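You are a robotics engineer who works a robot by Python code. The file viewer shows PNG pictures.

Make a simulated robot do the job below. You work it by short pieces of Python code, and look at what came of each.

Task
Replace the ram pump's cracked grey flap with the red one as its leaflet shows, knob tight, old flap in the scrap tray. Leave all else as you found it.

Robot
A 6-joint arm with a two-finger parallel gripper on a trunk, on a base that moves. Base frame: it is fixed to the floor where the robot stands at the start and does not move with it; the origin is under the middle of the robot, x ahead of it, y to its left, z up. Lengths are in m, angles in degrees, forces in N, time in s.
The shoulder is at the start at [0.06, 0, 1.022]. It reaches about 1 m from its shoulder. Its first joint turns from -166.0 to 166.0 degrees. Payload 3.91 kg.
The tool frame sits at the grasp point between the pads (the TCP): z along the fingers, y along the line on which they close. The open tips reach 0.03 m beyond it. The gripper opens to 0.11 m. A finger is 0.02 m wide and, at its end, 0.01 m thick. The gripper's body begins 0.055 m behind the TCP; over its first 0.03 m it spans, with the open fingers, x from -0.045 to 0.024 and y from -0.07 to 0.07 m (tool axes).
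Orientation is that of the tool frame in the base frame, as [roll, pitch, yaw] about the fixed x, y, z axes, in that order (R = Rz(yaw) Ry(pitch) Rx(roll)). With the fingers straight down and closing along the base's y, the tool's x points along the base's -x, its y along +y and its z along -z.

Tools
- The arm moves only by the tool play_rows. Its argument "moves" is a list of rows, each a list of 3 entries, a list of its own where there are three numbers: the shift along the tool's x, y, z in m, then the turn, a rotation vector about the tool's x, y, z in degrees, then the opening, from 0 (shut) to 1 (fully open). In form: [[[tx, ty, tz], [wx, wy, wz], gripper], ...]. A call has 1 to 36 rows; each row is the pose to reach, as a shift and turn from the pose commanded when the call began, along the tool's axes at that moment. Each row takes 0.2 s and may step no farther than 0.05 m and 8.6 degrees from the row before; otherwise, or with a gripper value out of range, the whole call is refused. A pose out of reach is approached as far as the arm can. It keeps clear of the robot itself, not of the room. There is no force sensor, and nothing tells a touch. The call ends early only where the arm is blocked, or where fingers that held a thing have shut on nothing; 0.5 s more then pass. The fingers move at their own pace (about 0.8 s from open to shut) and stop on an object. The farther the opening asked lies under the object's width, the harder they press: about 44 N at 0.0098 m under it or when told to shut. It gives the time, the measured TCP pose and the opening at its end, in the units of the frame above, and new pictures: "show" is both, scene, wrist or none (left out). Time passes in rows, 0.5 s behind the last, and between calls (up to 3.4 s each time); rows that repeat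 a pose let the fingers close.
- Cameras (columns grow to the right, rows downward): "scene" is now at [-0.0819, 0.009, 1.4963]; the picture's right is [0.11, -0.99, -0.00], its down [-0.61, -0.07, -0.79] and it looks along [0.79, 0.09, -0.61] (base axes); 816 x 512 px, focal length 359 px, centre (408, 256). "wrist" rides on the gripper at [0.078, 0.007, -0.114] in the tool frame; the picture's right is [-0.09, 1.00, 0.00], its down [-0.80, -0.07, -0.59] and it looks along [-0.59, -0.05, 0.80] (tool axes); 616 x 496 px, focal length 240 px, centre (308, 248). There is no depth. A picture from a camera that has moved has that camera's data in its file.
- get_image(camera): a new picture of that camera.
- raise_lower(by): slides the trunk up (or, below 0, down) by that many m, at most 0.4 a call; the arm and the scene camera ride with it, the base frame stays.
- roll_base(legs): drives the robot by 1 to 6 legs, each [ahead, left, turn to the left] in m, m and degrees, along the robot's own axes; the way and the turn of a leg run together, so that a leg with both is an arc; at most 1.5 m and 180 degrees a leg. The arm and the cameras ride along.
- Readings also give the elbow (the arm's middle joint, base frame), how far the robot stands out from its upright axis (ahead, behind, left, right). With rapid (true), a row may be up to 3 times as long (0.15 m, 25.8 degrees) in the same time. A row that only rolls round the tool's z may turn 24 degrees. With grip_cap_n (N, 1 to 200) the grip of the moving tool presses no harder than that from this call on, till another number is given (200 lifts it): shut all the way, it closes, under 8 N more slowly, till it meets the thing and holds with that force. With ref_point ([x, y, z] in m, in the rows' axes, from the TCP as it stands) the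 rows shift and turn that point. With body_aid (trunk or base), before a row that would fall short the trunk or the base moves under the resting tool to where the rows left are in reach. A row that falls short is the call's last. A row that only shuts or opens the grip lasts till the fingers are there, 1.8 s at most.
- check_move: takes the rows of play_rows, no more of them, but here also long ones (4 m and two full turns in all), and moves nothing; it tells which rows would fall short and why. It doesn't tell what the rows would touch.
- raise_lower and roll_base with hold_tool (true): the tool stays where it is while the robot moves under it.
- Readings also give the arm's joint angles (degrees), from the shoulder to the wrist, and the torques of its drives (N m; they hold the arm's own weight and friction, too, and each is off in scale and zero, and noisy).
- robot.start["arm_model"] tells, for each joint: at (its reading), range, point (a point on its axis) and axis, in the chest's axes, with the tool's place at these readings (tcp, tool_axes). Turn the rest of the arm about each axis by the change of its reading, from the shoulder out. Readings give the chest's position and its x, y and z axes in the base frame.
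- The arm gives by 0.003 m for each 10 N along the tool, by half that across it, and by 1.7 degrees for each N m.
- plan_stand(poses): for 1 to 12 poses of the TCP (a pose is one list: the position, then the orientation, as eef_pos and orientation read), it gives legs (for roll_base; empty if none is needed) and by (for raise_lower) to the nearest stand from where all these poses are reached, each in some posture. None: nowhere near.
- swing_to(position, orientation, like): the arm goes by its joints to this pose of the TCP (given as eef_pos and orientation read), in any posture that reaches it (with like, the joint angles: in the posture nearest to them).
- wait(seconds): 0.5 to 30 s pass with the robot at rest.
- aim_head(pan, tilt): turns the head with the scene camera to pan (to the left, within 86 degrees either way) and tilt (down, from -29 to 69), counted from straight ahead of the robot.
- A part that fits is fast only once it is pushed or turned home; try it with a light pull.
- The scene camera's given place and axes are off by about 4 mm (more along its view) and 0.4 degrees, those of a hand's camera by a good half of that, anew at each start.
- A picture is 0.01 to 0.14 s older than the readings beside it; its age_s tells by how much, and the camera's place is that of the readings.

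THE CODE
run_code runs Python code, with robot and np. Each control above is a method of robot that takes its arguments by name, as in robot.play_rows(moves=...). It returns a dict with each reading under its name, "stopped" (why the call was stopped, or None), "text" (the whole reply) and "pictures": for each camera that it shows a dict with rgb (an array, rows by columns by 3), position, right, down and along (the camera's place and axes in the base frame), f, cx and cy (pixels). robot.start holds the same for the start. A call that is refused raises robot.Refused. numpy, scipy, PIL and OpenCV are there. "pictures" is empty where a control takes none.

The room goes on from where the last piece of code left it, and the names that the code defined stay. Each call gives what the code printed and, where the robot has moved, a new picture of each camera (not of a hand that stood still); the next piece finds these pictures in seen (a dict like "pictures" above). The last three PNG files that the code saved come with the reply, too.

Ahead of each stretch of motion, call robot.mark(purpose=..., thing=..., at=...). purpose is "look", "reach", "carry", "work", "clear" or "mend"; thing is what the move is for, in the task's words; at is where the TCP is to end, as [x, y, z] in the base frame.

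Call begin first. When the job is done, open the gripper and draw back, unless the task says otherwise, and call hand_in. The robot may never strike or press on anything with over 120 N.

Request:
begin()

```text
The code runs in /workdir/runs/start0.
t: 0.0
eef_pos: [0.473, -0.1779, 1.1269]
orientation: [-179.9, 0.0, -180.0]
gripper_width: 0.1102
joint angles: [15.0, 19.6, 0.0, 80.3, 0.0, 80.1, -15.0]
joint torques: [0.1, -14.61, 0.96, -8.94, -1.13, 0.0, 0.3]
elbow: [0.1553, -0.0276, 1.4447]
trunk travel left (down, up): [-0.437, 0.103]
robot x, y, heading: [-0.0006, -0.0032, 0.2]
stands out: [0.532, 0.28, 0.28, 0.28]
chest position: [-0.0002, -0.0004, 1.022]
chest axes: [[1.0, 0.0, -0.0007], [0.0, 1.0, 0.0004], [0.0007, -0.0004, 1.0]]
head pan, tilt: [6.3, 37.7]
at 0 s; pictures: scene, wrist
```

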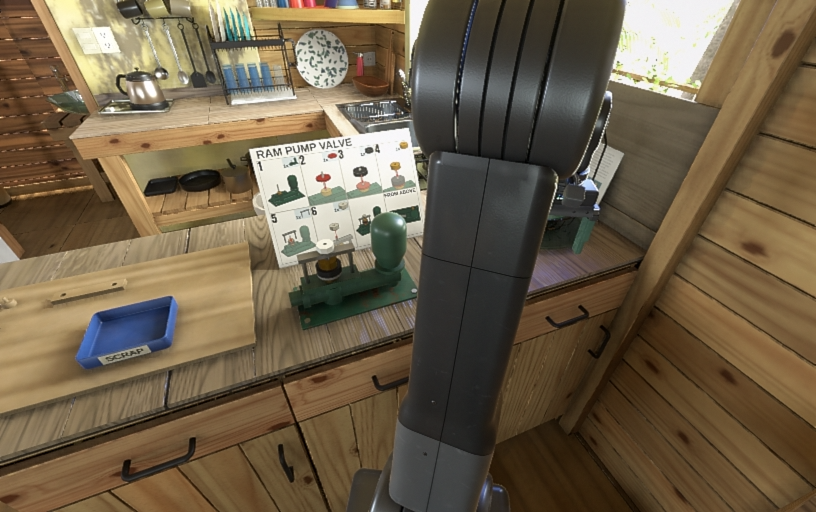

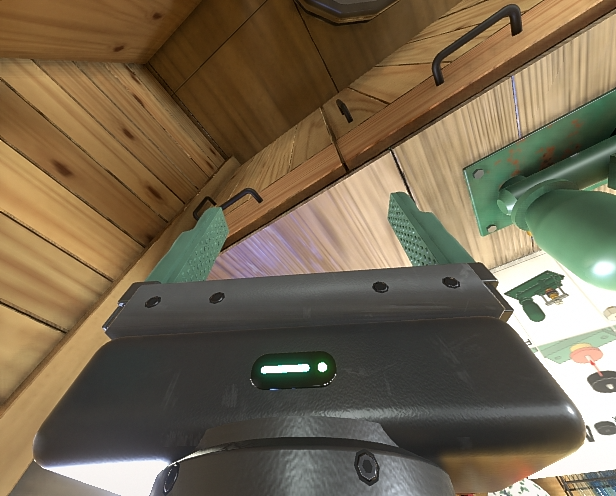

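```python
from PIL import Image
import cv2
print(robot.start.keys())
print(robot.start['text'])
print(robot.start['arm_model'])
P=robot.start['pictures']
for k in P: print(k,{a:b for a,b in P[k].items() if a!='rgb'})
def crop(p,box,s,name):
    im=Image.fromarray(p['rgb']).crop(box)
    im=im.resize((int(im.width*s),int(im.height*s)),Image.BICUBIC); im.save(name)
crop(P['scene'],(240,120,440,280),6,'a.png')
crop(P['scene'],(270,200,440,340),7,'b.png')
```

```text
dict_keys(['stopped', 'text', 't', 'eef_pos', 'orientation', 'gripper_width', 'joint angles', 'joint torques', 'elbow', 'trunk travel left (down, up)', 'robot x, y, heading', 'stands out', 'chest position', 'chest axes', 'head pan, tilt', 'pictures', 'arm_model'])
t: 0.0
eef_pos: [0.473, -0.1779, 1.1269]
orientation: [-179.9, 0.0, -180.0]
gripper_width: 0.1102
joint angles: [15.0, 19.6, 0.0, 80.3, 0.0, 80.1, -15.0]
joint torques: [0.1, -14.61, 0.96, -8.94, -1.13, 0.0, 0.3]
elbow: [0.1553, -0.0276, 1.4447]
trunk travel left (down, up): [-0.437, 0.103]
robot x, y, heading: [-0.0006, -0.0032, 0.2]
stands out: [0.532, 0.28, 0.28, 0.28]
chest position: [-0.0002, -0.0004, 1.022]
chest axes: [[1.0, 0.0, -0.0007], [0.0, 1.0, 0.0004], [0.0007, -0.0004, 1.0]]
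head pan, tilt: [6.3, 37.7]
{'at': [14.96, 19.59, 0.0, 80.31, 0.0, 80.11, -14.96], 'range': [[-164.0, 164.0], [-84.0, 118.0], [0.0, 0.0], [2.0, 152.0], [-164.0, 164.0], [-115.0, 115.0], [-172.0, 172.0]], 'point': [[0.0594, 0.0003, -0.1798], [0.0593, 0.0004, 0.0002], [0.101, -0.0107, 0.1217], [0.1527, -0.0245, 0.4221], [0.2541, -0.0516, 0.3532], [0.4703, -0.1767, 0.3113], [0.4704, -0.1767, 0.2413]], 'axis': [[0.0007, -0.0004, -1.0], [0.2581, 0.9661, -0.0002], [0.0, 0.0, 0.0], [0.2581, 0.9661, -0.0002], [0.9519, -0.2543, -0.171], [0.2581, 0.9661, -0.0003], [0.0006, -0.0004, -1.0]], 'slides': [False, False, False, False, False, False, False], 'tcp': [0.4705, -0.1768, 0.1063], 'tool_axes': [[-1.0, 0.0, -0.0006], [0.0, 1.0, -0.0004], [0.0006, -0.0004, -1.0]]}
scene {'position': array([-0.0819,  0.009 ,  1.4963]), 'right': array([ 1.101e-01, -9.939e-01, -5.000e-04]), 'down': array([-0.6084, -0.067 , -0.7908]), 'along': array([ 0.7859,  0.0874, -0.6121]), 'f': 358.7, 'cx': 408.0, 'cy': 256.0, 'age_s': 0.025}
wrist {'position': array([ 0.3936, -0.1722,  1.2408]), 'right': array([8.770e-02, 9.961e-01, 2.000e-04]), 'down': array([ 0.8022, -0.0708,  0.5929]), 'along': array([ 0.5906, -0.0518, -0.8053]), 'f': 239.7, 'cx': 308.0, 'cy': 248.0, 'age_s': 0.021}
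at 0 s; pictures: a.png, b.png
```

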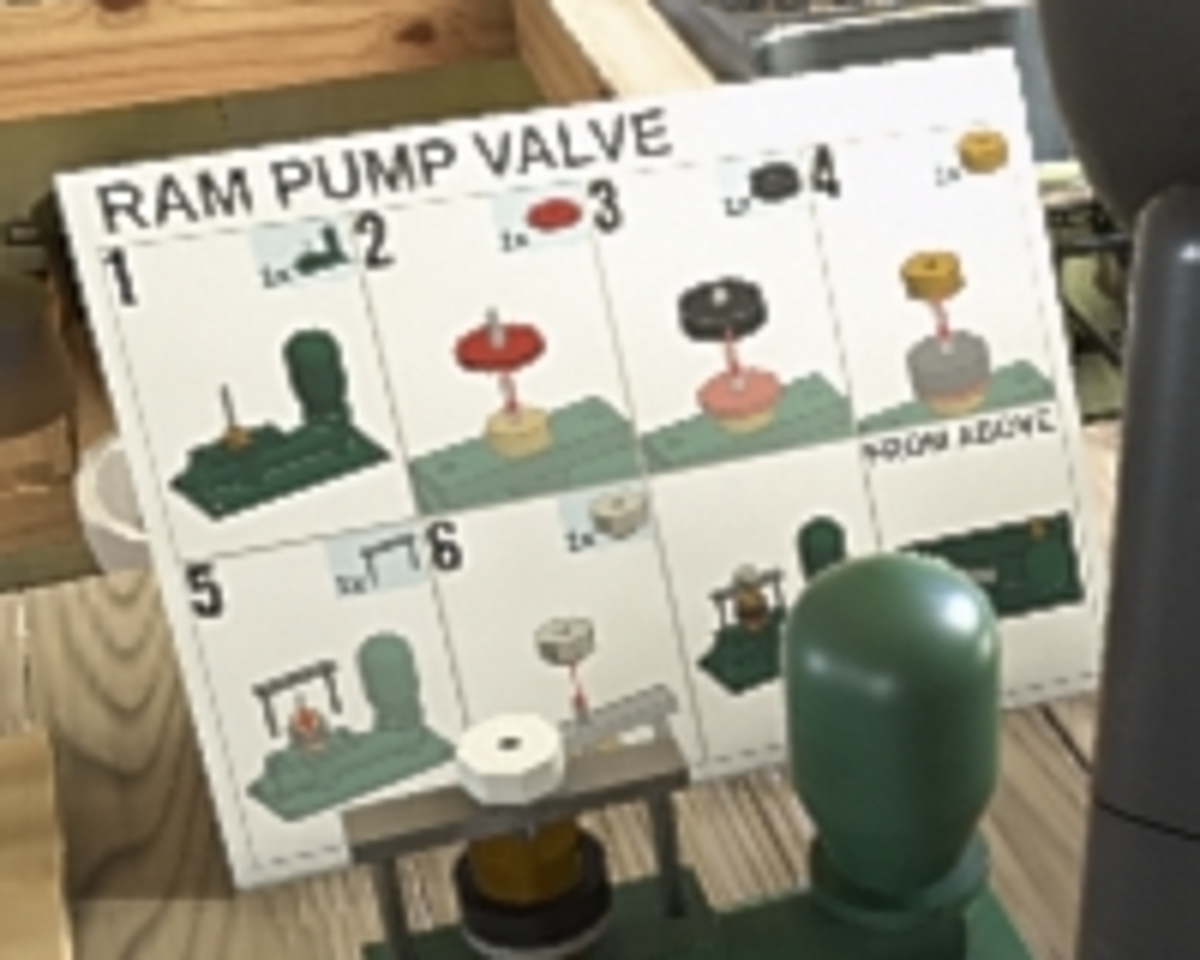

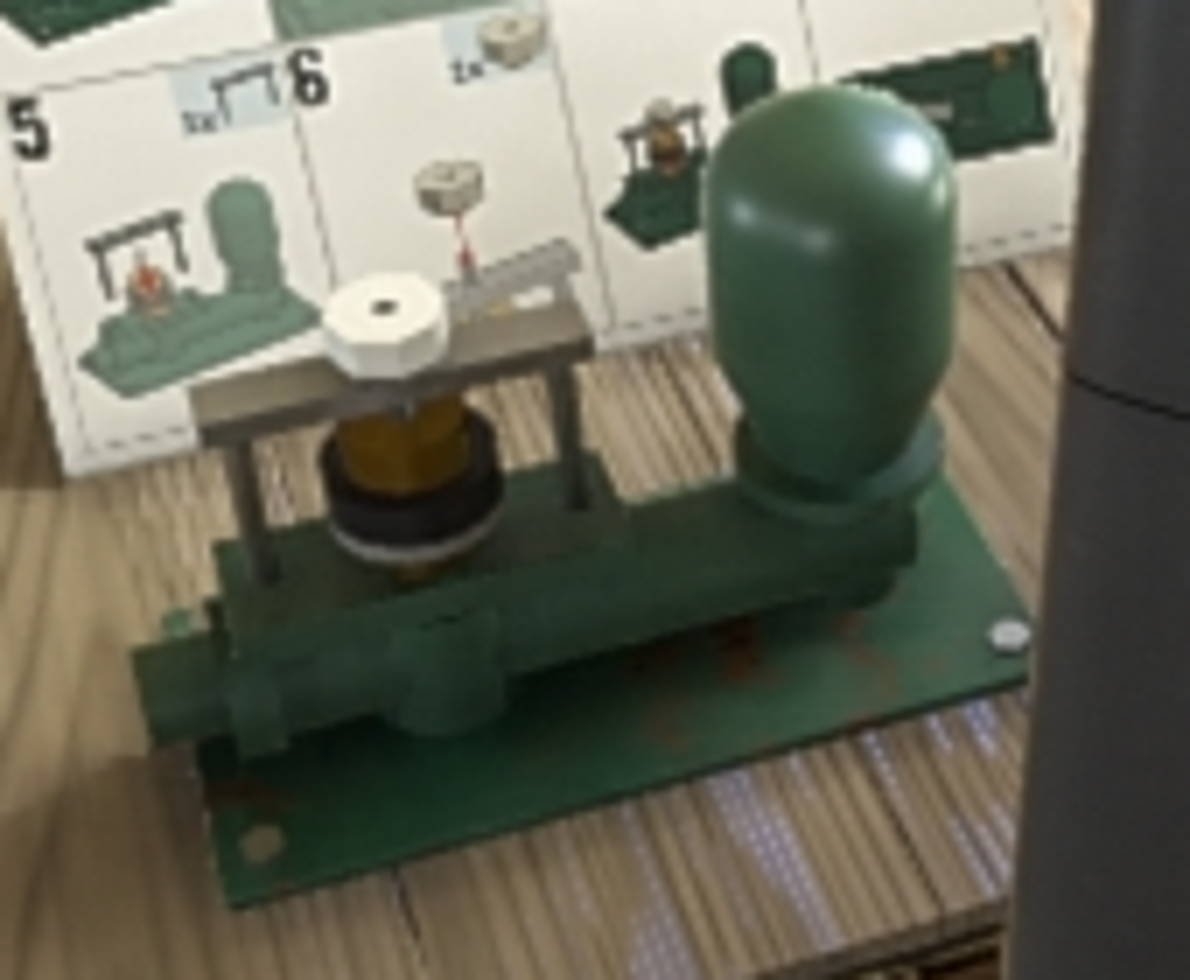

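```python
S0=P['scene']; W0=P['wrist']
robot.mark(purpose="look",thing="red flap",at=[0.473,-0.178,1.127])
r=robot.aim_head(pan=38,tilt=42)
print(r['text'])
S1=r['pictures']['scene']
print({a:b for a,b in S1.items() if a!='rgb'})
```

```text
t: 1.4
eef_pos: [0.4733, -0.178, 1.1267]
orientation: [-179.9, -0.1, -180.0]
gripper_width: 0.1102
joint angles: [15.0, 19.7, 0.0, 80.2, 0.0, 80.2, -15.0]
joint torques: [0.69, -14.17, 0.79, -8.75, -1.16, -0.06, 0.21]
elbow: [0.1553, -0.0276, 1.4447]
trunk travel left (down, up): [-0.437, 0.103]
robot x, y, heading: [-0.0006, -0.0032, 0.2]
stands out: [0.532, 0.28, 0.28, 0.28]
chest position: [-0.0002, -0.0004, 1.022]
chest axes: [[1.0, 0.0, -0.0007], [0.0, 1.0, 0.0004], [0.0007, -0.0004, 1.0]]
head pan, tilt: [38.0, 41.9]
{'position': array([-0.1023,  0.0515,  1.49  ]), 'right': array([ 6.157e-01, -7.880e-01, -7.000e-04]), 'down': array([-0.5272, -0.4113, -0.7436]), 'along': array([ 0.5856,  0.4582, -0.6687]), 'f': 358.7, 'cx': 408.0, 'cy': 256.0, 'age_s': 0.024}
at 1 s; pictures: scene, wrist
```

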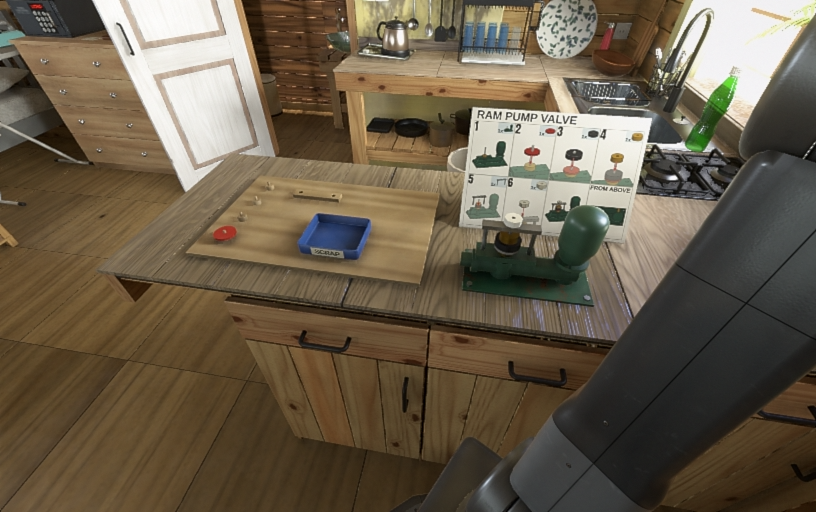

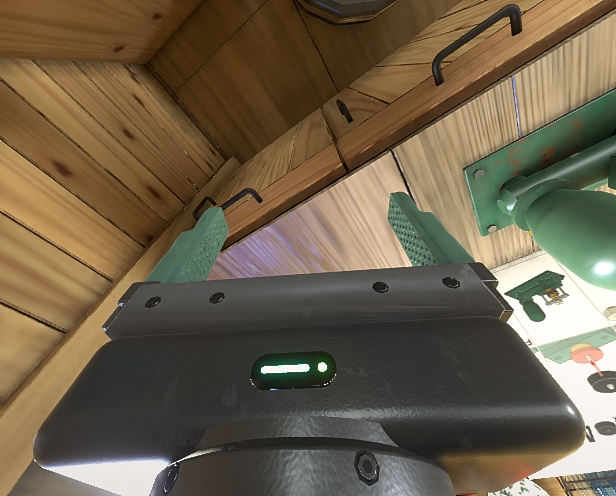

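```python
def avg(cam,n=6):
    ps=[robot.get_image(camera=cam) for i in range(n)]
    ps=[p['pictures'][cam] for p in ps]
    o=dict(ps[-1]); o['rgb']=np.clip(np.mean([p['rgb'].astype(float) for p in ps],0)+.5,0,255).astype(np.uint8)
    for k in ('position','right','down','along'): o[k]=np.mean([p[k] for p in ps],0)
    return o
S1=avg('scene')
crop(S1,(180,160,400,290),6,'a.png')
crop(S1,(450,190,620,315),8,'b.png')
crop(S1,(450,100,660,250),6,'c.png')
print(robot.get_image(camera='scene')['text'])
```

```text
taken
at 1 s; pictures: a.png, b.png, c.png
```

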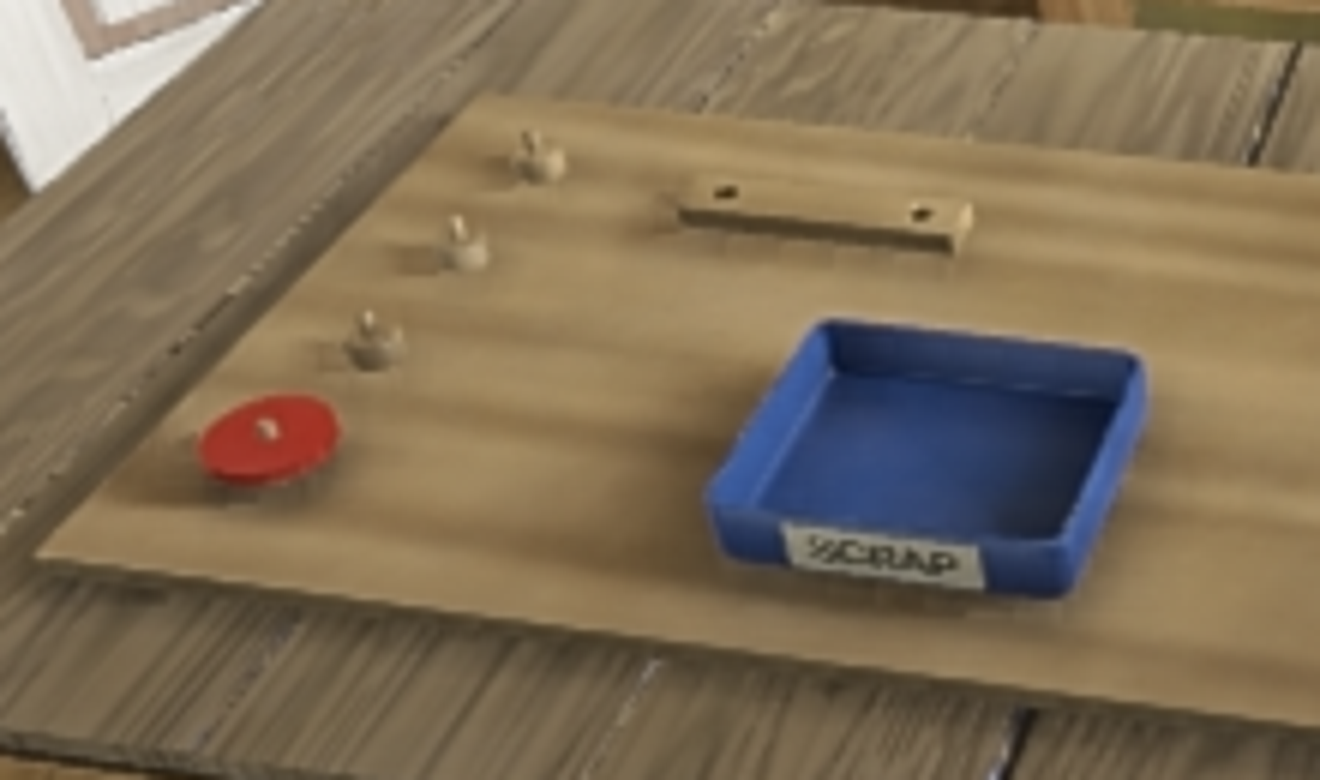

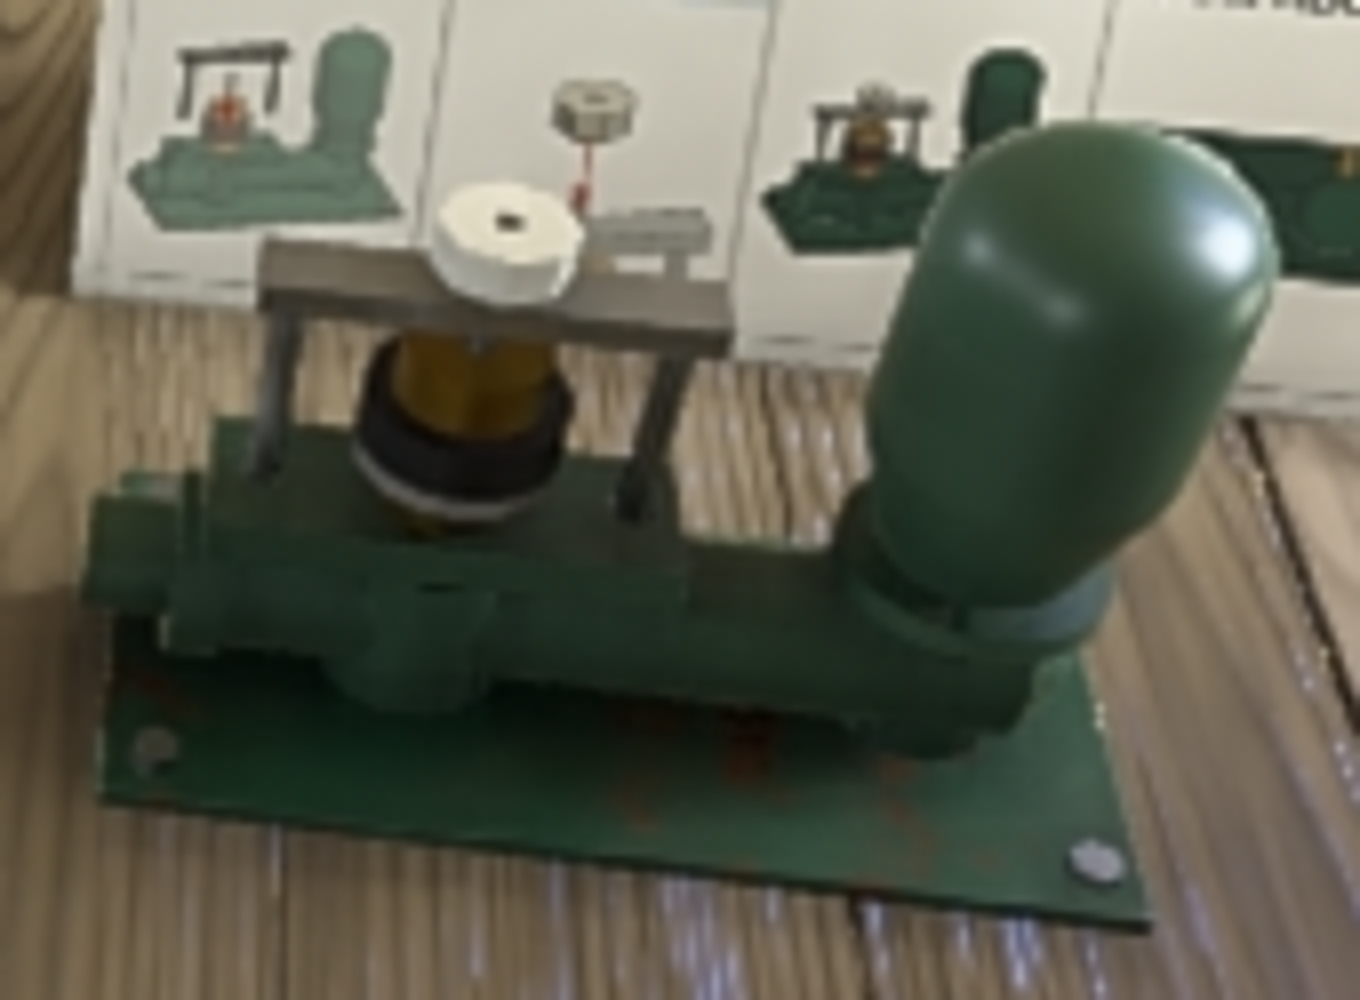

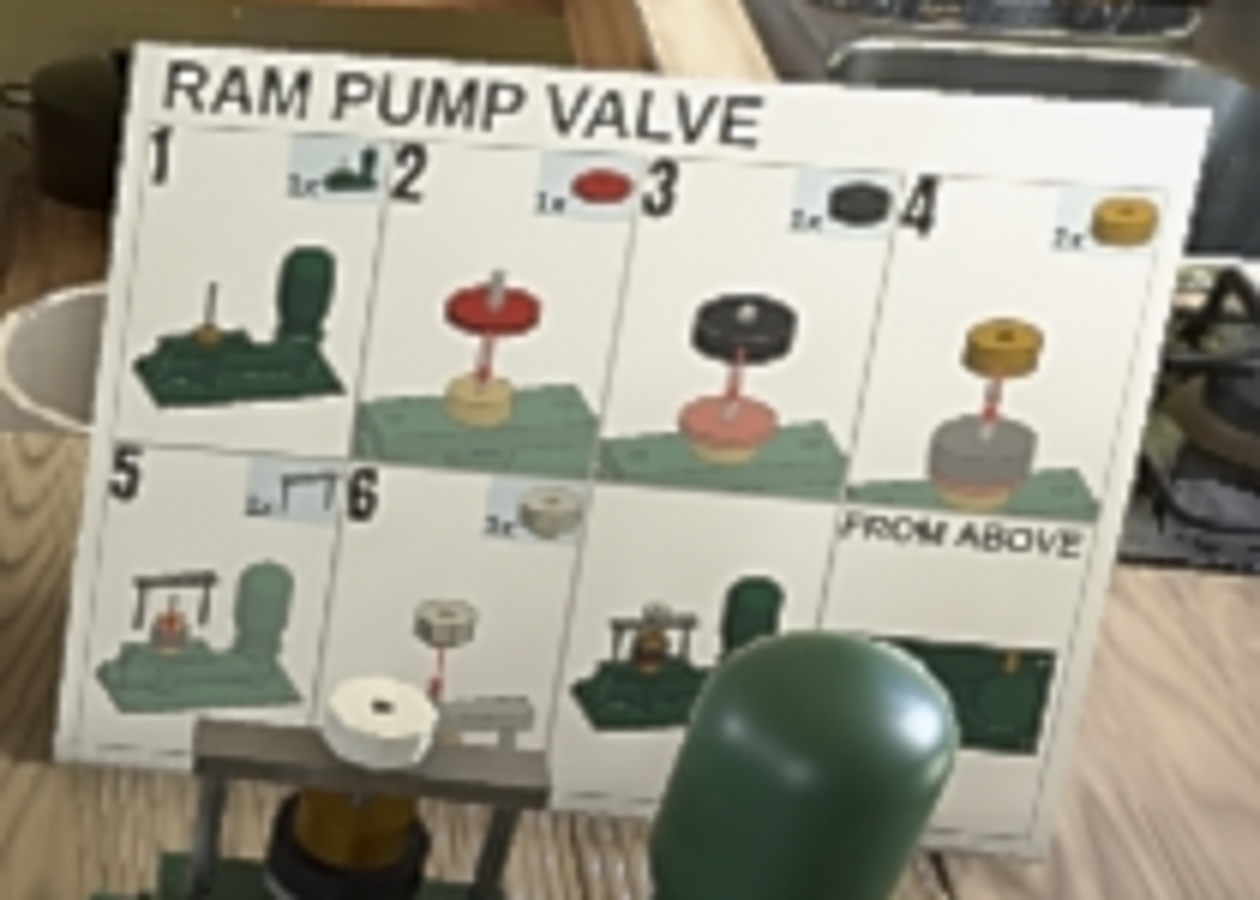

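```python
W0=avg('wrist')
crop(W0,(440,90,616,300),6,'a.png')
def ray(p,u,v):
    d=np.array(p['along'])+np.array(p['right'])*(u-p['cx'])/p['f']+np.array(p['down'])*(v-p['cy'])/p['f']
    return np.array(p['position']),d/np.linalg.norm(d)
def onz(p,u,v,z):
    o,d=ray(p,u,v); return o+d*(z-o[2])/d[2]
def tri(*obs):
    A=np.zeros((3,3));b=np.zeros(3);rs=[]
    for p,u,v in obs:
        o,d=ray(p,u,v);M=np.eye(3)-np.outer(d,d);A+=M;b+=M@o;rs.append((o,M))
    x=np.linalg.solve(A,b)
    return x,[round(float(np.linalg.norm(M@(x-o))),4) for o,M in rs]
def proj(p,X):
    d=np.array(X)-p['position'];z=d@p['along']
    return np.stack([p['cx']+p['f']*(d@p['right'])/z,p['cy']+p['f']*(d@p['down'])/z],-1)
np.set_printoptions(precision=4,suppress=True,linewidth=150)
print(tri((W0,479.5,174),(S1,587.1,297.5),(S0,270+1008/7,200+635/7)))
print(tri((W0,463,168.5),(S1,450+1150/8,190+922/8)))
```

```text
(array([0.5345, 0.0624, 0.9096]), [0.006, 0.0029, 0.0033])
(array([0.5281, 0.0431, 0.8994]), [0.0059, 0.0059])
at 1 s; pictures: a.png
```

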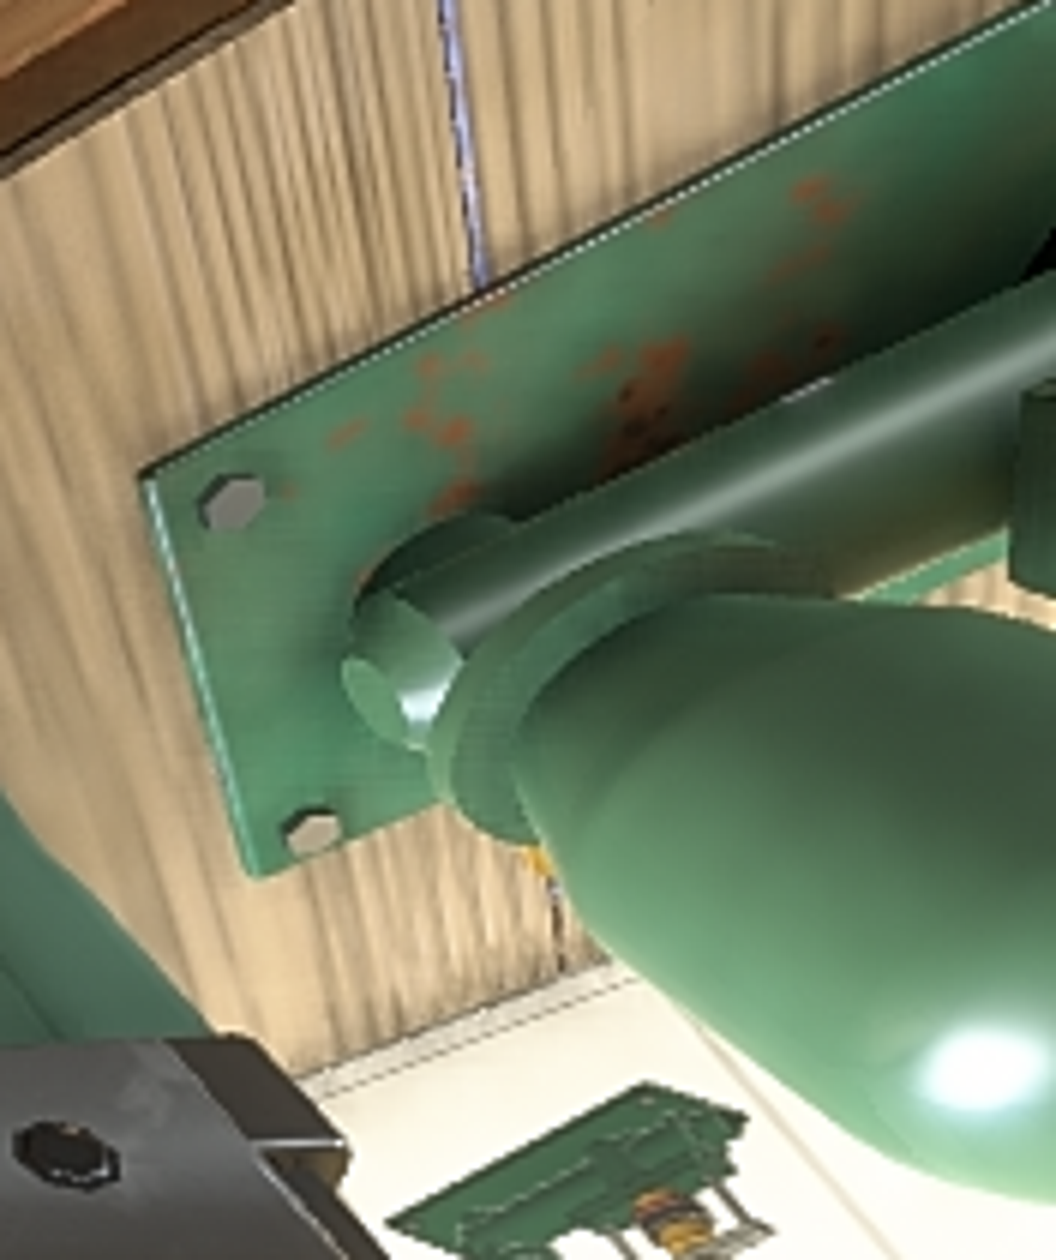

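```python
zc=0.90
def A(x,y): return (180+x/6,160+y/6)
def B(x,y): return (450+x/8,190+y/8)
for n,uv,z in [('plate NL',B(100,797),.905),('plate NR',B(1150,922),.905),('boltL',B(155,748),.91),('boltR',B(1097,860),.91),
 ('red',A(268,437),.93),('peg1',A(372,335),.925),('peg2',A(462,243),.925),('peg3',A(536,155),.925),('restL',A(726,191),.92),('restR',A(922,214),.92),
 ('trayNL',A(706,497),.935),('trayNR',A(1072,550),.935),('trayFR',A(1146,355),.935),('trayFL',A(820,320),.935),
 ('edgeL',(100,270),.9),('edgeM',(345,306),.9),('edgeR',(610,340),.9),('boardNL',A(35,555),.905),('boardNR',(420,282),.905),('leafBL',(459,226),.9),('leafBR',(624,243),.9)]:
    print(n,onz(S1,*uv,z))
print('knob',tri((S1,*B(510,221)),(S0,270+384/7,200+307/7)))
for z in (1.0,1.02,1.04,1.06,1.08): print(z,onz(S1,*B(510,221),z),onz(S0,270+384/7,200+307/7,z))
for z in (.9,.905,.91):
  print([onz(W0,440+x/6,90+y/6,z) for x,y in [(145,478),(255,878),(1056,5)]])
```

```text
plate NL [0.3965 0.2891 0.905 ]
plate NR [0.5289 0.0467 0.905 ]
boltL [0.4175 0.2847 0.91  ]
boltR [0.5368 0.0646 0.91  ]
red [0.173  0.8527 0.93  ]
peg1 [0.245  0.8906 0.925 ]
peg2 [0.3143 0.923  0.925 ]
peg3 [0.3846 0.9626 0.925 ]
restL [0.4259 0.8678 0.92  ]
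restR [0.4711 0.7759 0.92  ]
trayNL [0.2574 0.671  0.935 ]
trayNR [0.3245 0.5324 0.935 ]
trayFR [0.4377 0.5966 0.935 ]
trayFL [0.368  0.7287 0.935 ]
edgeL [-0.0715  0.9984  0.9   ]
edgeM [0.2063 0.4635 0.9   ]
edgeR [ 0.4637 -0.0058  0.9   ]
boardNL [0.083  0.8925 0.905 ]
boardNR [0.3575 0.377  0.905 ]
leafBL [0.5953 0.4216 0.9   ]
leafBR [0.7939 0.0502 0.9   ]
knob (array([0.5185, 0.255 , 1.046 ]), [0.0003, 0.0003])
1.0 [0.5824 0.2759 1.    ] [0.5804 0.2804 1.    ]
1.02 [0.5544 0.2667 1.02  ] [0.5537 0.2695 1.02  ]
1.04 [0.5265 0.2576 1.04  ] [0.527  0.2585 1.04  ]
1.06 [0.4986 0.2484 1.06  ] [0.5003 0.2476 1.06  ]
1.08 [0.4706 0.2393 1.08  ] [0.4737 0.2367 1.08  ]
[array([0.5252, 0.0393, 0.9   ]), array([0.6451, 0.1041, 0.9   ]), array([0.4444, 0.1916, 0.9   ])]
[array([0.5233, 0.0362, 0.905 ]), array([0.6414, 0.1001, 0.905 ]), array([0.4436, 0.1862, 0.905 ])]
[array([0.5214, 0.0331, 0.91  ]), array([0.6377, 0.096 , 0.91  ]), array([0.4429, 0.1809, 0.91  ])]
at 1 s; pictures: none, as the robot has not moved
```

```python
from scipy.spatial.transform import Rotation as Ro
from scipy.optimize import least_squares
am=robot.start['arm_model']
def fk(q):
    R=np.eye(3);t=np.zeros(3)
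    for i in range(7):
        ax=np.array(am['axis'][i]);pt=np.array(am['point'][i])
        if not ax.any(): continue
        Ri=Ro.from_rotvec(ax/np.linalg.norm(ax)*np.radians(q[i]-am['at'][i])).as_matrix()
        t=t+R@(pt-Ri@pt);R=R@Ri
    return R@np.array(am['tcp'])+t,R@np.array(am['tool_axes']).T
def Rdown(a):  # a: heading of the tool's x (camera side) in base frame
    a=np.radians(a);x=np.array([np.cos(a),np.sin(a),0]);z=np.array([0,0,-1.]);return np.stack([x,np.cross(z,x),z],1)
def ik(p,R,base,h,zc=1.022):
    Rb=Ro.from_euler('z',h,degrees=True).as_matrix()
    pl=Rb.T@(np.array(p)-np.array([base[0],base[1],zc]));Rl=Rb.T@R
    def f(x):
        q=[x[0],x[1],0,x[2],x[3],x[4],x[5]];a,b=fk(q)
        return np.r_[(a-pl)*10,Ro.from_matrix(b.T@Rl).as_rotvec()]
    s=least_squares(f,[-np.degrees(np.arctan2(pl[1],pl[0])),40,60,0,80,0])
    return s.x.round(0),round(float(np.abs(s.fun).max()),4)
th=28.3;U=np.array([np.cos(np.radians(th)),np.sin(np.radians(th)),0]);V=np.array([-U[1],U[0],0]);Z=np.array([0,0,1.])
pts={'pump':[.515,.254,1.0],'pumpH':[.515,.254,1.16],'red':[.173,.853,.955],'peg3':[.385,.963,.955],'peg3H':[.385,.963,1.03],'rest':[.448,.822,1.0],'tray':[.347,.632,.96]}
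for ub,vb,h in [(0.06,.36,28.3),(0.07,.42,28.3),(0.08,.45,28.3)]:
    b=U*ub+V*vb;print(ub,vb,h,b)
    for n,p in pts.items(): print('  ',n,ik(p,Rdown(th+135),b,h))
def eul(R): return Ro.from_matrix(R).as_euler('xyz',degrees=True).tolist()
print(robot.plan_stand(poses=[p+eul(Rdown(th+135)) for p in pts.values()])['text'])
crop(W0,(240,0,560,120),4,'a.png')
for uv in [(297,0),(305,10),(335,22),(365,21),(400,0)]: print(onz(W0,*uv,0.15),onz(W0,*uv,0.3))
x,e=tri((W0,437,68),(S1,564,383));print(x,x@U,e)
print(onz(S1,300,437,0)@U,onz(S1,420,459,0)@U)
```

```text
0.06 0.36 28.3 [-0.1178  0.3454  0.    ]
   pump (array([34., 44., 64., -0., 72., 11.]), 0.0)
   pumpH (array([34., 38., 48., -0., 94., 11.]), 0.0)
   red (array([-42.,  41.,  79.,   0.,  61.,  87.]), 0.0)
   peg3 (array([-29.,  69.,  24.,   0.,  87.,  74.]), 0.0)
   peg3H (array([-29.,  67.,  16.,   0.,  98.,  74.]), 0.0)
   rest (array([-18.,  56.,  42.,   0.,  82.,  63.]), 0.0)
   tray (array([-11.,  35.,  88.,   0.,  57.,  56.]), 0.0)
0.07 0.42 28.3 [-0.1375  0.403   0.    ]
   pump (array([39., 48., 57., -0., 75.,  6.]), 0.0)
   pumpH (array([39., 43., 39., -0., 97.,  6.]), 0.0)
   red (array([-38.,  36.,  86.,   0.,  57.,  83.]), 0.0)
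   peg3 (array([-25.,  63.,  36.,   0.,  81.,  70.]), 0.0)
   peg3H (array([-25.,  60.,  30.,   0.,  91.,  70.]), 0.0)
   rest (array([-14.,  53.,  48.,   0.,  79.,  59.]), 0.0)
   tray (array([-4., 34., 89.,  0., 56., 49.]), 0.0)
0.08 0.45 28.3 [-0.1429  0.4341  0.    ]
   pump (array([41., 50., 53., -0., 77.,  4.]), 0.0)
   pumpH (array([41., 46., 35., -0., 99.,  4.]), 0.0)
   red (array([-36.,  34.,  91.,   0.,  55.,  81.]), 0.0)
   peg3 (array([-24.,  60.,  42.,   0.,  78.,  69.]), 0.0)
   peg3H (array([-24.,  56.,  36.,   0.,  87.,  69.]), 0.0)
   rest (array([-11.,  51.,  51.,   0.,  78.,  56.]), 0.0)
   tray (array([-1., 33., 91.,  0., 56., 46.]), 0.0)
legs: [[-0.15, 0.45, 0.0]]
by: 0.1
[ 0.2061 -0.1907  0.15  ] [ 0.2319 -0.1882  0.3   ]
[ 0.2312 -0.1673  0.15  ] [ 0.2536 -0.168   0.3   ]
[ 0.2686 -0.0703  0.15  ] [ 0.2858 -0.0844  0.3   ]
[0.2749 0.0292 0.15  ] [0.2913 0.0015 0.3   ]
[0.235  0.1385 0.15  ] [0.2569 0.0957 0.3   ]
[0.4072 0.0279 0.7768] 0.3717446327046959 [0.0007, 0.0007]
0.43324712080044253 0.43406940710731934
at 1 s; pictures: scene, wrist, a.png
```

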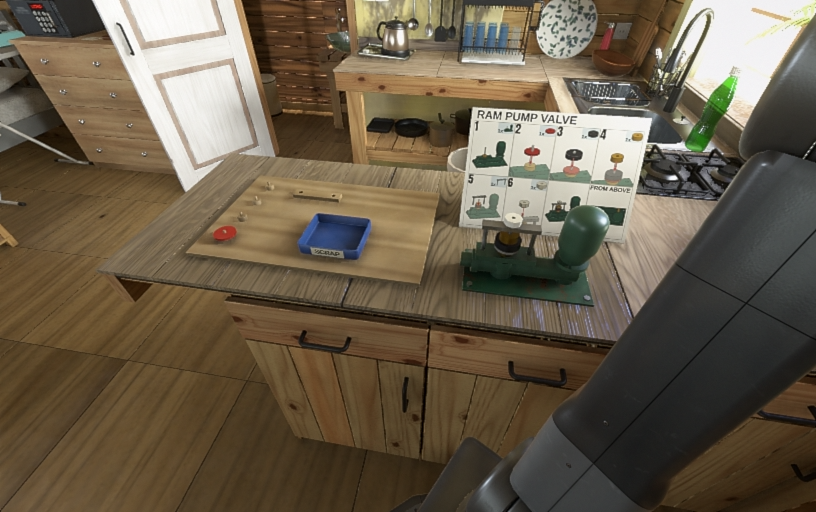

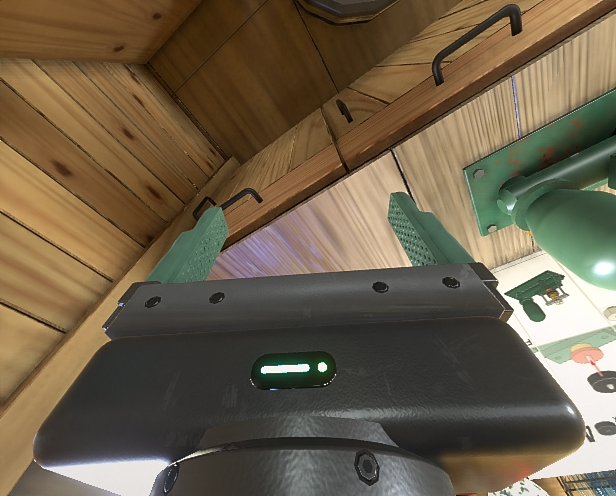

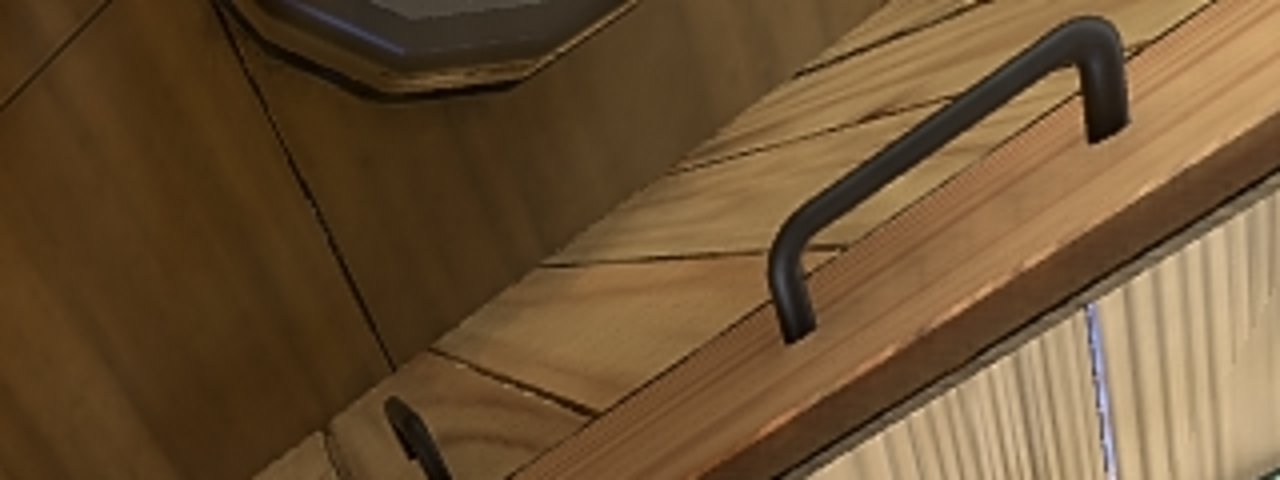

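```python
from PIL import ImageDraw
def uvz(p): return np.array([p@U,p@V,p[2]])
def xyz(u,v,z): return U*u+V*v+Z*z
def onu(p,a,b,u):
    o,d=ray(p,a,b); return o+d*(u-o@U)/(d@U)
print(uvz(onz(W0,440+145/6,90+478/6,.905)),uvz(onz(W0,440+255/6,90+878/6,.905)))
for n,b in [('knobtop',(510,221)),('vtop',(1120,150)),('vL',(890,330)),('vR',(1235,400)),('legL',(262,470)),('legR',(630,512)),('barL',(262,266)),('barR',(730,306))]:
    print(n,uvz(onu(S1,*B(*b),.552)))
print('leaf top',uvz(onu(S1,472,107,.80)),uvz(onu(S1,472,107,.85)),uvz(onz(S1,459,226,.9)))
```

```text
[ 0.4779 -0.2163  0.905 ] [ 0.6122 -0.216   0.905 ]
knobtop [ 0.552  -0.0168  1.0633]
vtop [ 0.552  -0.1515  1.1003]
vL [ 0.552  -0.1151  1.0413]
vR [ 0.552  -0.2017  1.0303]
legL [0.552  0.0327 0.9731]
legR [ 0.552  -0.0661  0.9724]
barL [0.552  0.0421 1.0418]
barR [ 0.552  -0.0752  1.0438]
leaf top [0.8    0.091  1.1895] [0.85   0.0908 1.1721] [0.724 0.089 0.9  ]
at 1 s; pictures: none, as the robot has not moved
```

```python
robot.mark(purpose="reach",thing="ram pump's knob",at=[0.368,0.459,1.127])
r=robot.roll_base(legs=[[-0.017,0.21,14]]);print(r['stopped'],r['robot x, y, heading'])
if not r['stopped']:
    x,y,h=r['robot x, y, heading'];dh=28-h
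    d=xyz(.065,.41,0)[:2]-np.array([x,y])
    twist=x<-0.03
    a=np.radians(h+(dh/2 if twist else 0));l=np.array([[np.cos(a),np.sin(a)],[-np.sin(a),np.cos(a)]])@d
    r=robot.roll_base(legs=[[float(l[0]),float(l[1]),float(dh)]]);print(r['text'])
    robot.mark(purpose="look",thing="ram pump",at=list(r['eef_pos']))
    r=robot.aim_head(pan=-20,tilt=38)
```

```text
None [-0.0409, 0.205, 13.8]
t: 4.9
eef_pos: [0.3606, 0.4609, 1.1271]
orientation: [180.0, -0.1, -151.6]
gripper_width: 0.1102
joint angles: [15.0, 19.6, 0.0, 80.2, 0.0, 80.2, -15.0]
joint torques: [0.02, -15.07, 0.3, -9.16, -0.96, 0.07, 0.26]
elbow: [0.0073, 0.4443, 1.443]
trunk travel left (down, up): [-0.437, 0.103]
robot x, y, heading: [-0.1402, 0.392, 28.2]
stands out: [0.532, 0.28, 0.28, 0.28]
chest position: [-0.139, 0.3942, 1.023]
chest axes: [[0.8804, 0.4742, -0.0009], [-0.4742, 0.8804, 0.001], [0.0012, -0.0004, 1.0]]
head pan, tilt: [38.0, 41.9]
at 7 s; pictures: scene, wrist
```

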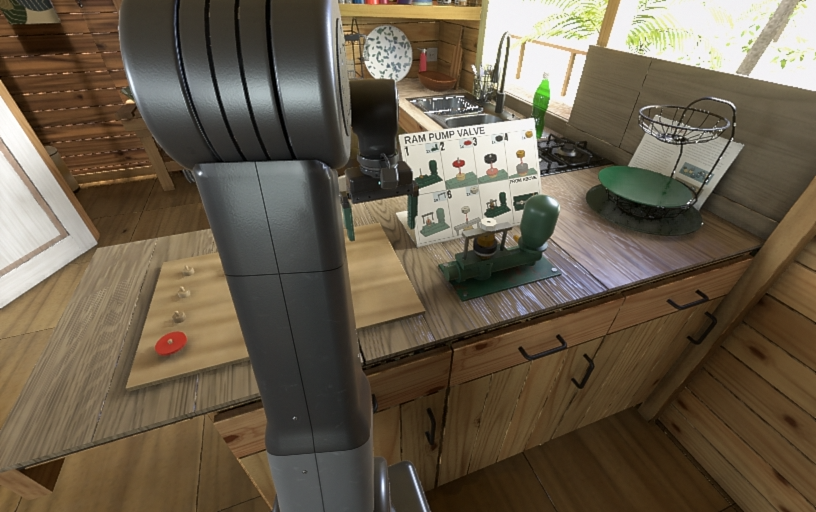

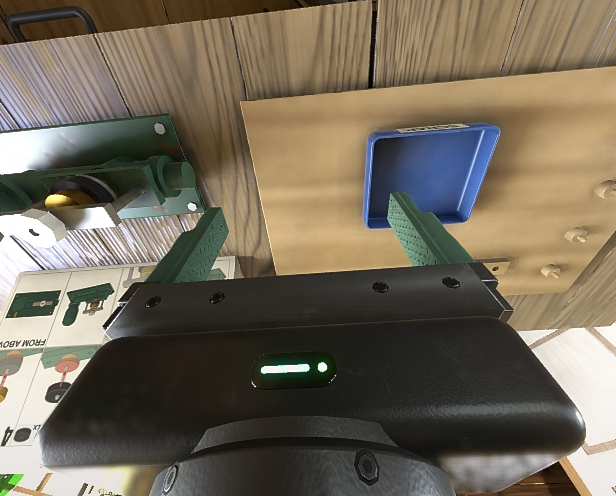

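```python
last=r
S2=avg('scene');W2=avg('wrist')
crop(W2,(0,110,210,270),6,'a.png')
crop(S2,(430,185,570,310),8,'b.png')
crop(W2,(466,160,616,300),7,'c.png')
print(r['text'])
```

```text
t: 6.5
eef_pos: [0.3595, 0.4621, 1.1277]
orientation: [180.0, -0.1, -151.6]
gripper_width: 0.1102
joint angles: [15.0, 19.6, 0.0, 80.2, 0.0, 80.2, -15.0]
joint torques: [1.04, -14.26, 0.66, -9.11, -1.16, -0.09, 0.27]
elbow: [0.0071, 0.446, 1.4446]
trunk travel left (down, up): [-0.437, 0.103]
robot x, y, heading: [-0.1403, 0.3922, 28.2]
stands out: [0.532, 0.28, 0.28, 0.28]
chest position: [-0.139, 0.3943, 1.0219]
chest axes: [[0.8805, 0.4741, -0.0007], [-0.4741, 0.8805, 0.0004], [0.0008, 0.0, 1.0]]
head pan, tilt: [-19.9, 38.0]
at 7 s; pictures: a.png, b.png, c.png
```

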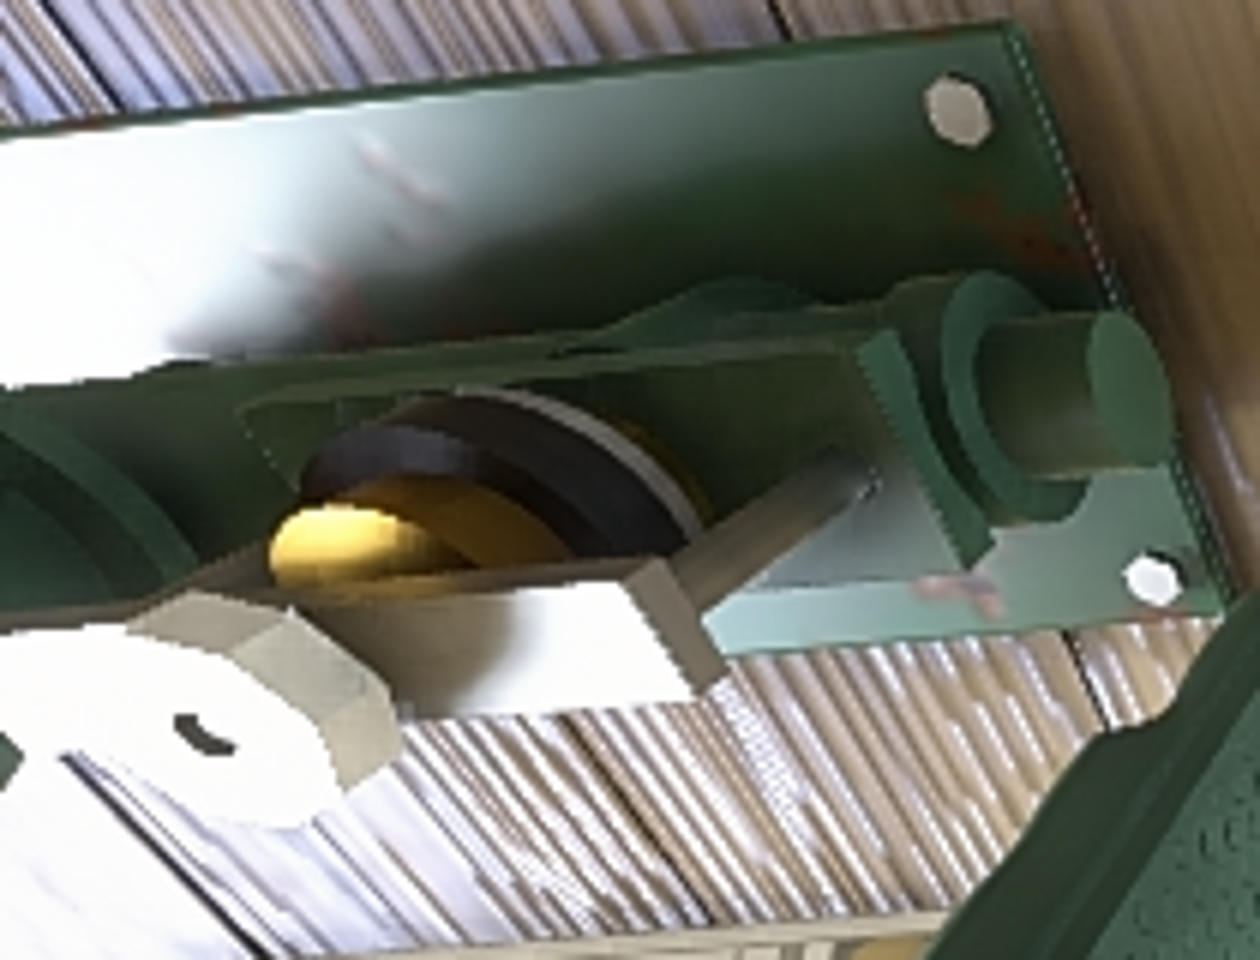

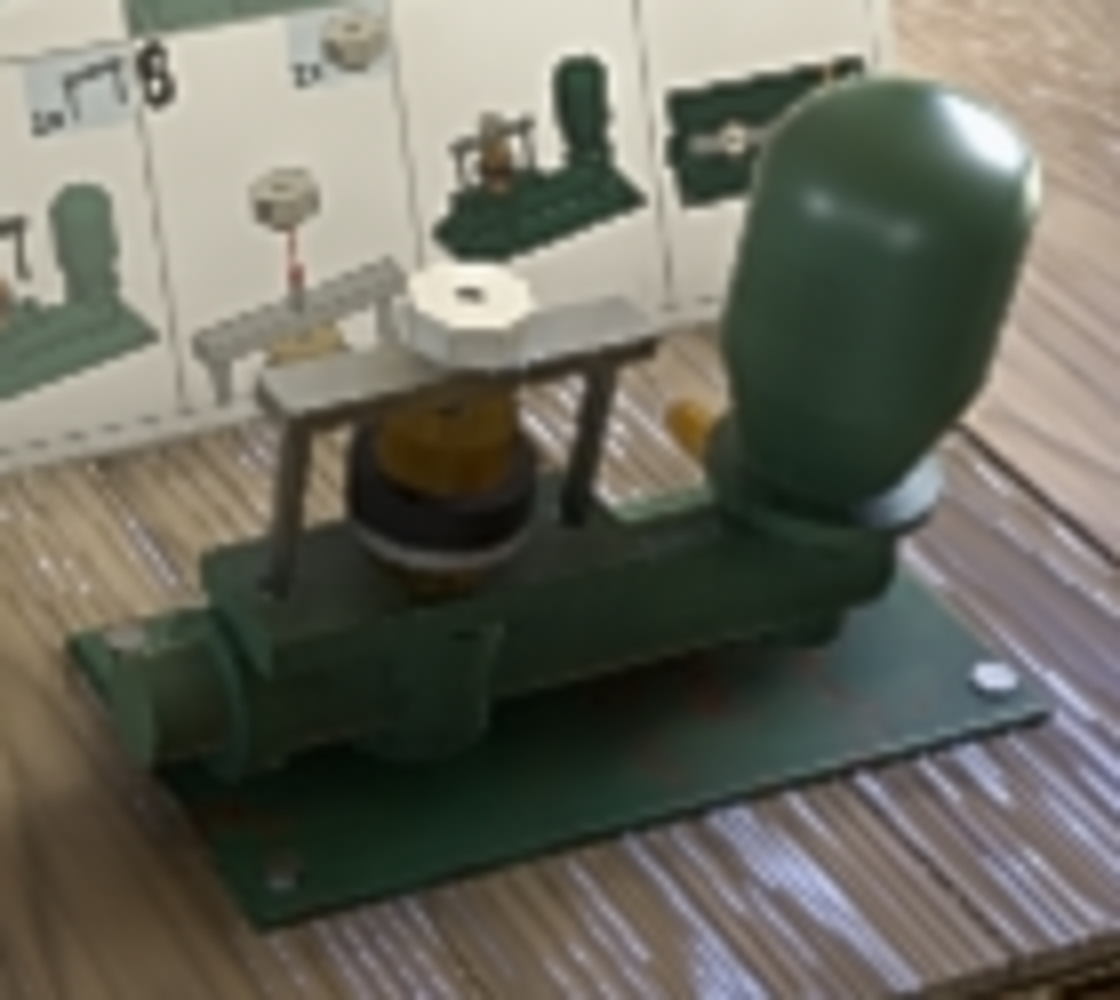

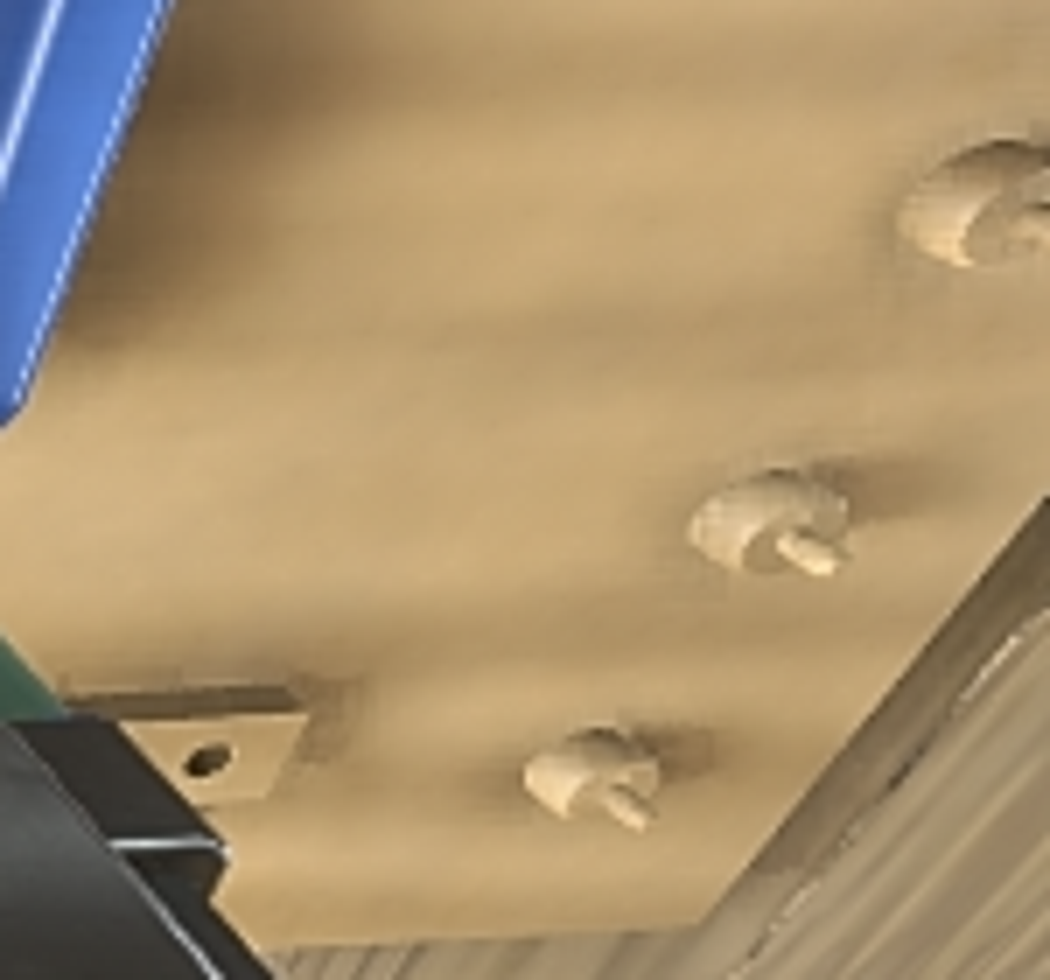

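```python
def w2(x,y): return (W2,x/6,110+y/6)
def s2(x,y): return (S2,430+x/8,185+y/8)
def s1(x,y): return (S1,*B(x,y))
def T(n,*o):
    x,e=tri(*o);print(n,uvz(x),e);return x
T('knob',w2(198,738),s2(470,293)); T('knob3',w2(198,738),s2(470,293),s1(510,221));T('knobS',s2(470,293),s1(510,221))
T('boltNL',w2(955,112),s2(283,868));T('boltNL',s1(155,748),s2(283,868))
T('boltFL',w2(1150,582),s2(125,636))
T('bar near',w2(618,583),s2(290,412));T('bar far',w2(697,700),s2(258,372))
T('legL',w2(848,478),s2(277,585))
T('peg3',(W2,466+645/7,160+820/7),(S1,*A(531,133)))
T('peg2',(W2,466+832/7,160+563/7),(S1,*A(458,217)))
T('restL',(W2,466+207/7,160+760/7),(S1,*A(726,191)))
print(uvz(np.array(r['eef_pos'])))
crop(W2,(130,180,490,320),3.5,'a.png')
```

```text
knob [ 0.554  -0.0161  1.0599] [0.0027, 0.0027]
knob3 [ 0.5546 -0.0168  1.06  ] [0.0034, 0.0021, 0.0013]
knobS [ 0.5543 -0.0172  1.0621] [0.0003, 0.0003]
boltNL [0.4982 0.0542 0.9141] [0.0008, 0.0008]
boltNL [0.4991 0.053  0.9136] [0.0, 0.0]
boltFL [0.6027 0.0577 0.921 ] [0.0014, 0.0014]
bar near [0.5419 0.0448 1.0423] [0.0026, 0.0026]
bar far [0.5638 0.0436 1.041 ] [0.0029, 0.0029]
legL [0.5529 0.0354 0.9719] [0.002, 0.002]
peg3 [0.7849 0.6563 0.9388] [0.0052, 0.0052]
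peg2 [0.7039 0.6522 0.9419] [0.005, 0.005]
restL [0.7563 0.5429 0.9358] [0.005, 0.005]
[0.5356 0.2364 1.1277]
at 7 s; pictures: a.png
```

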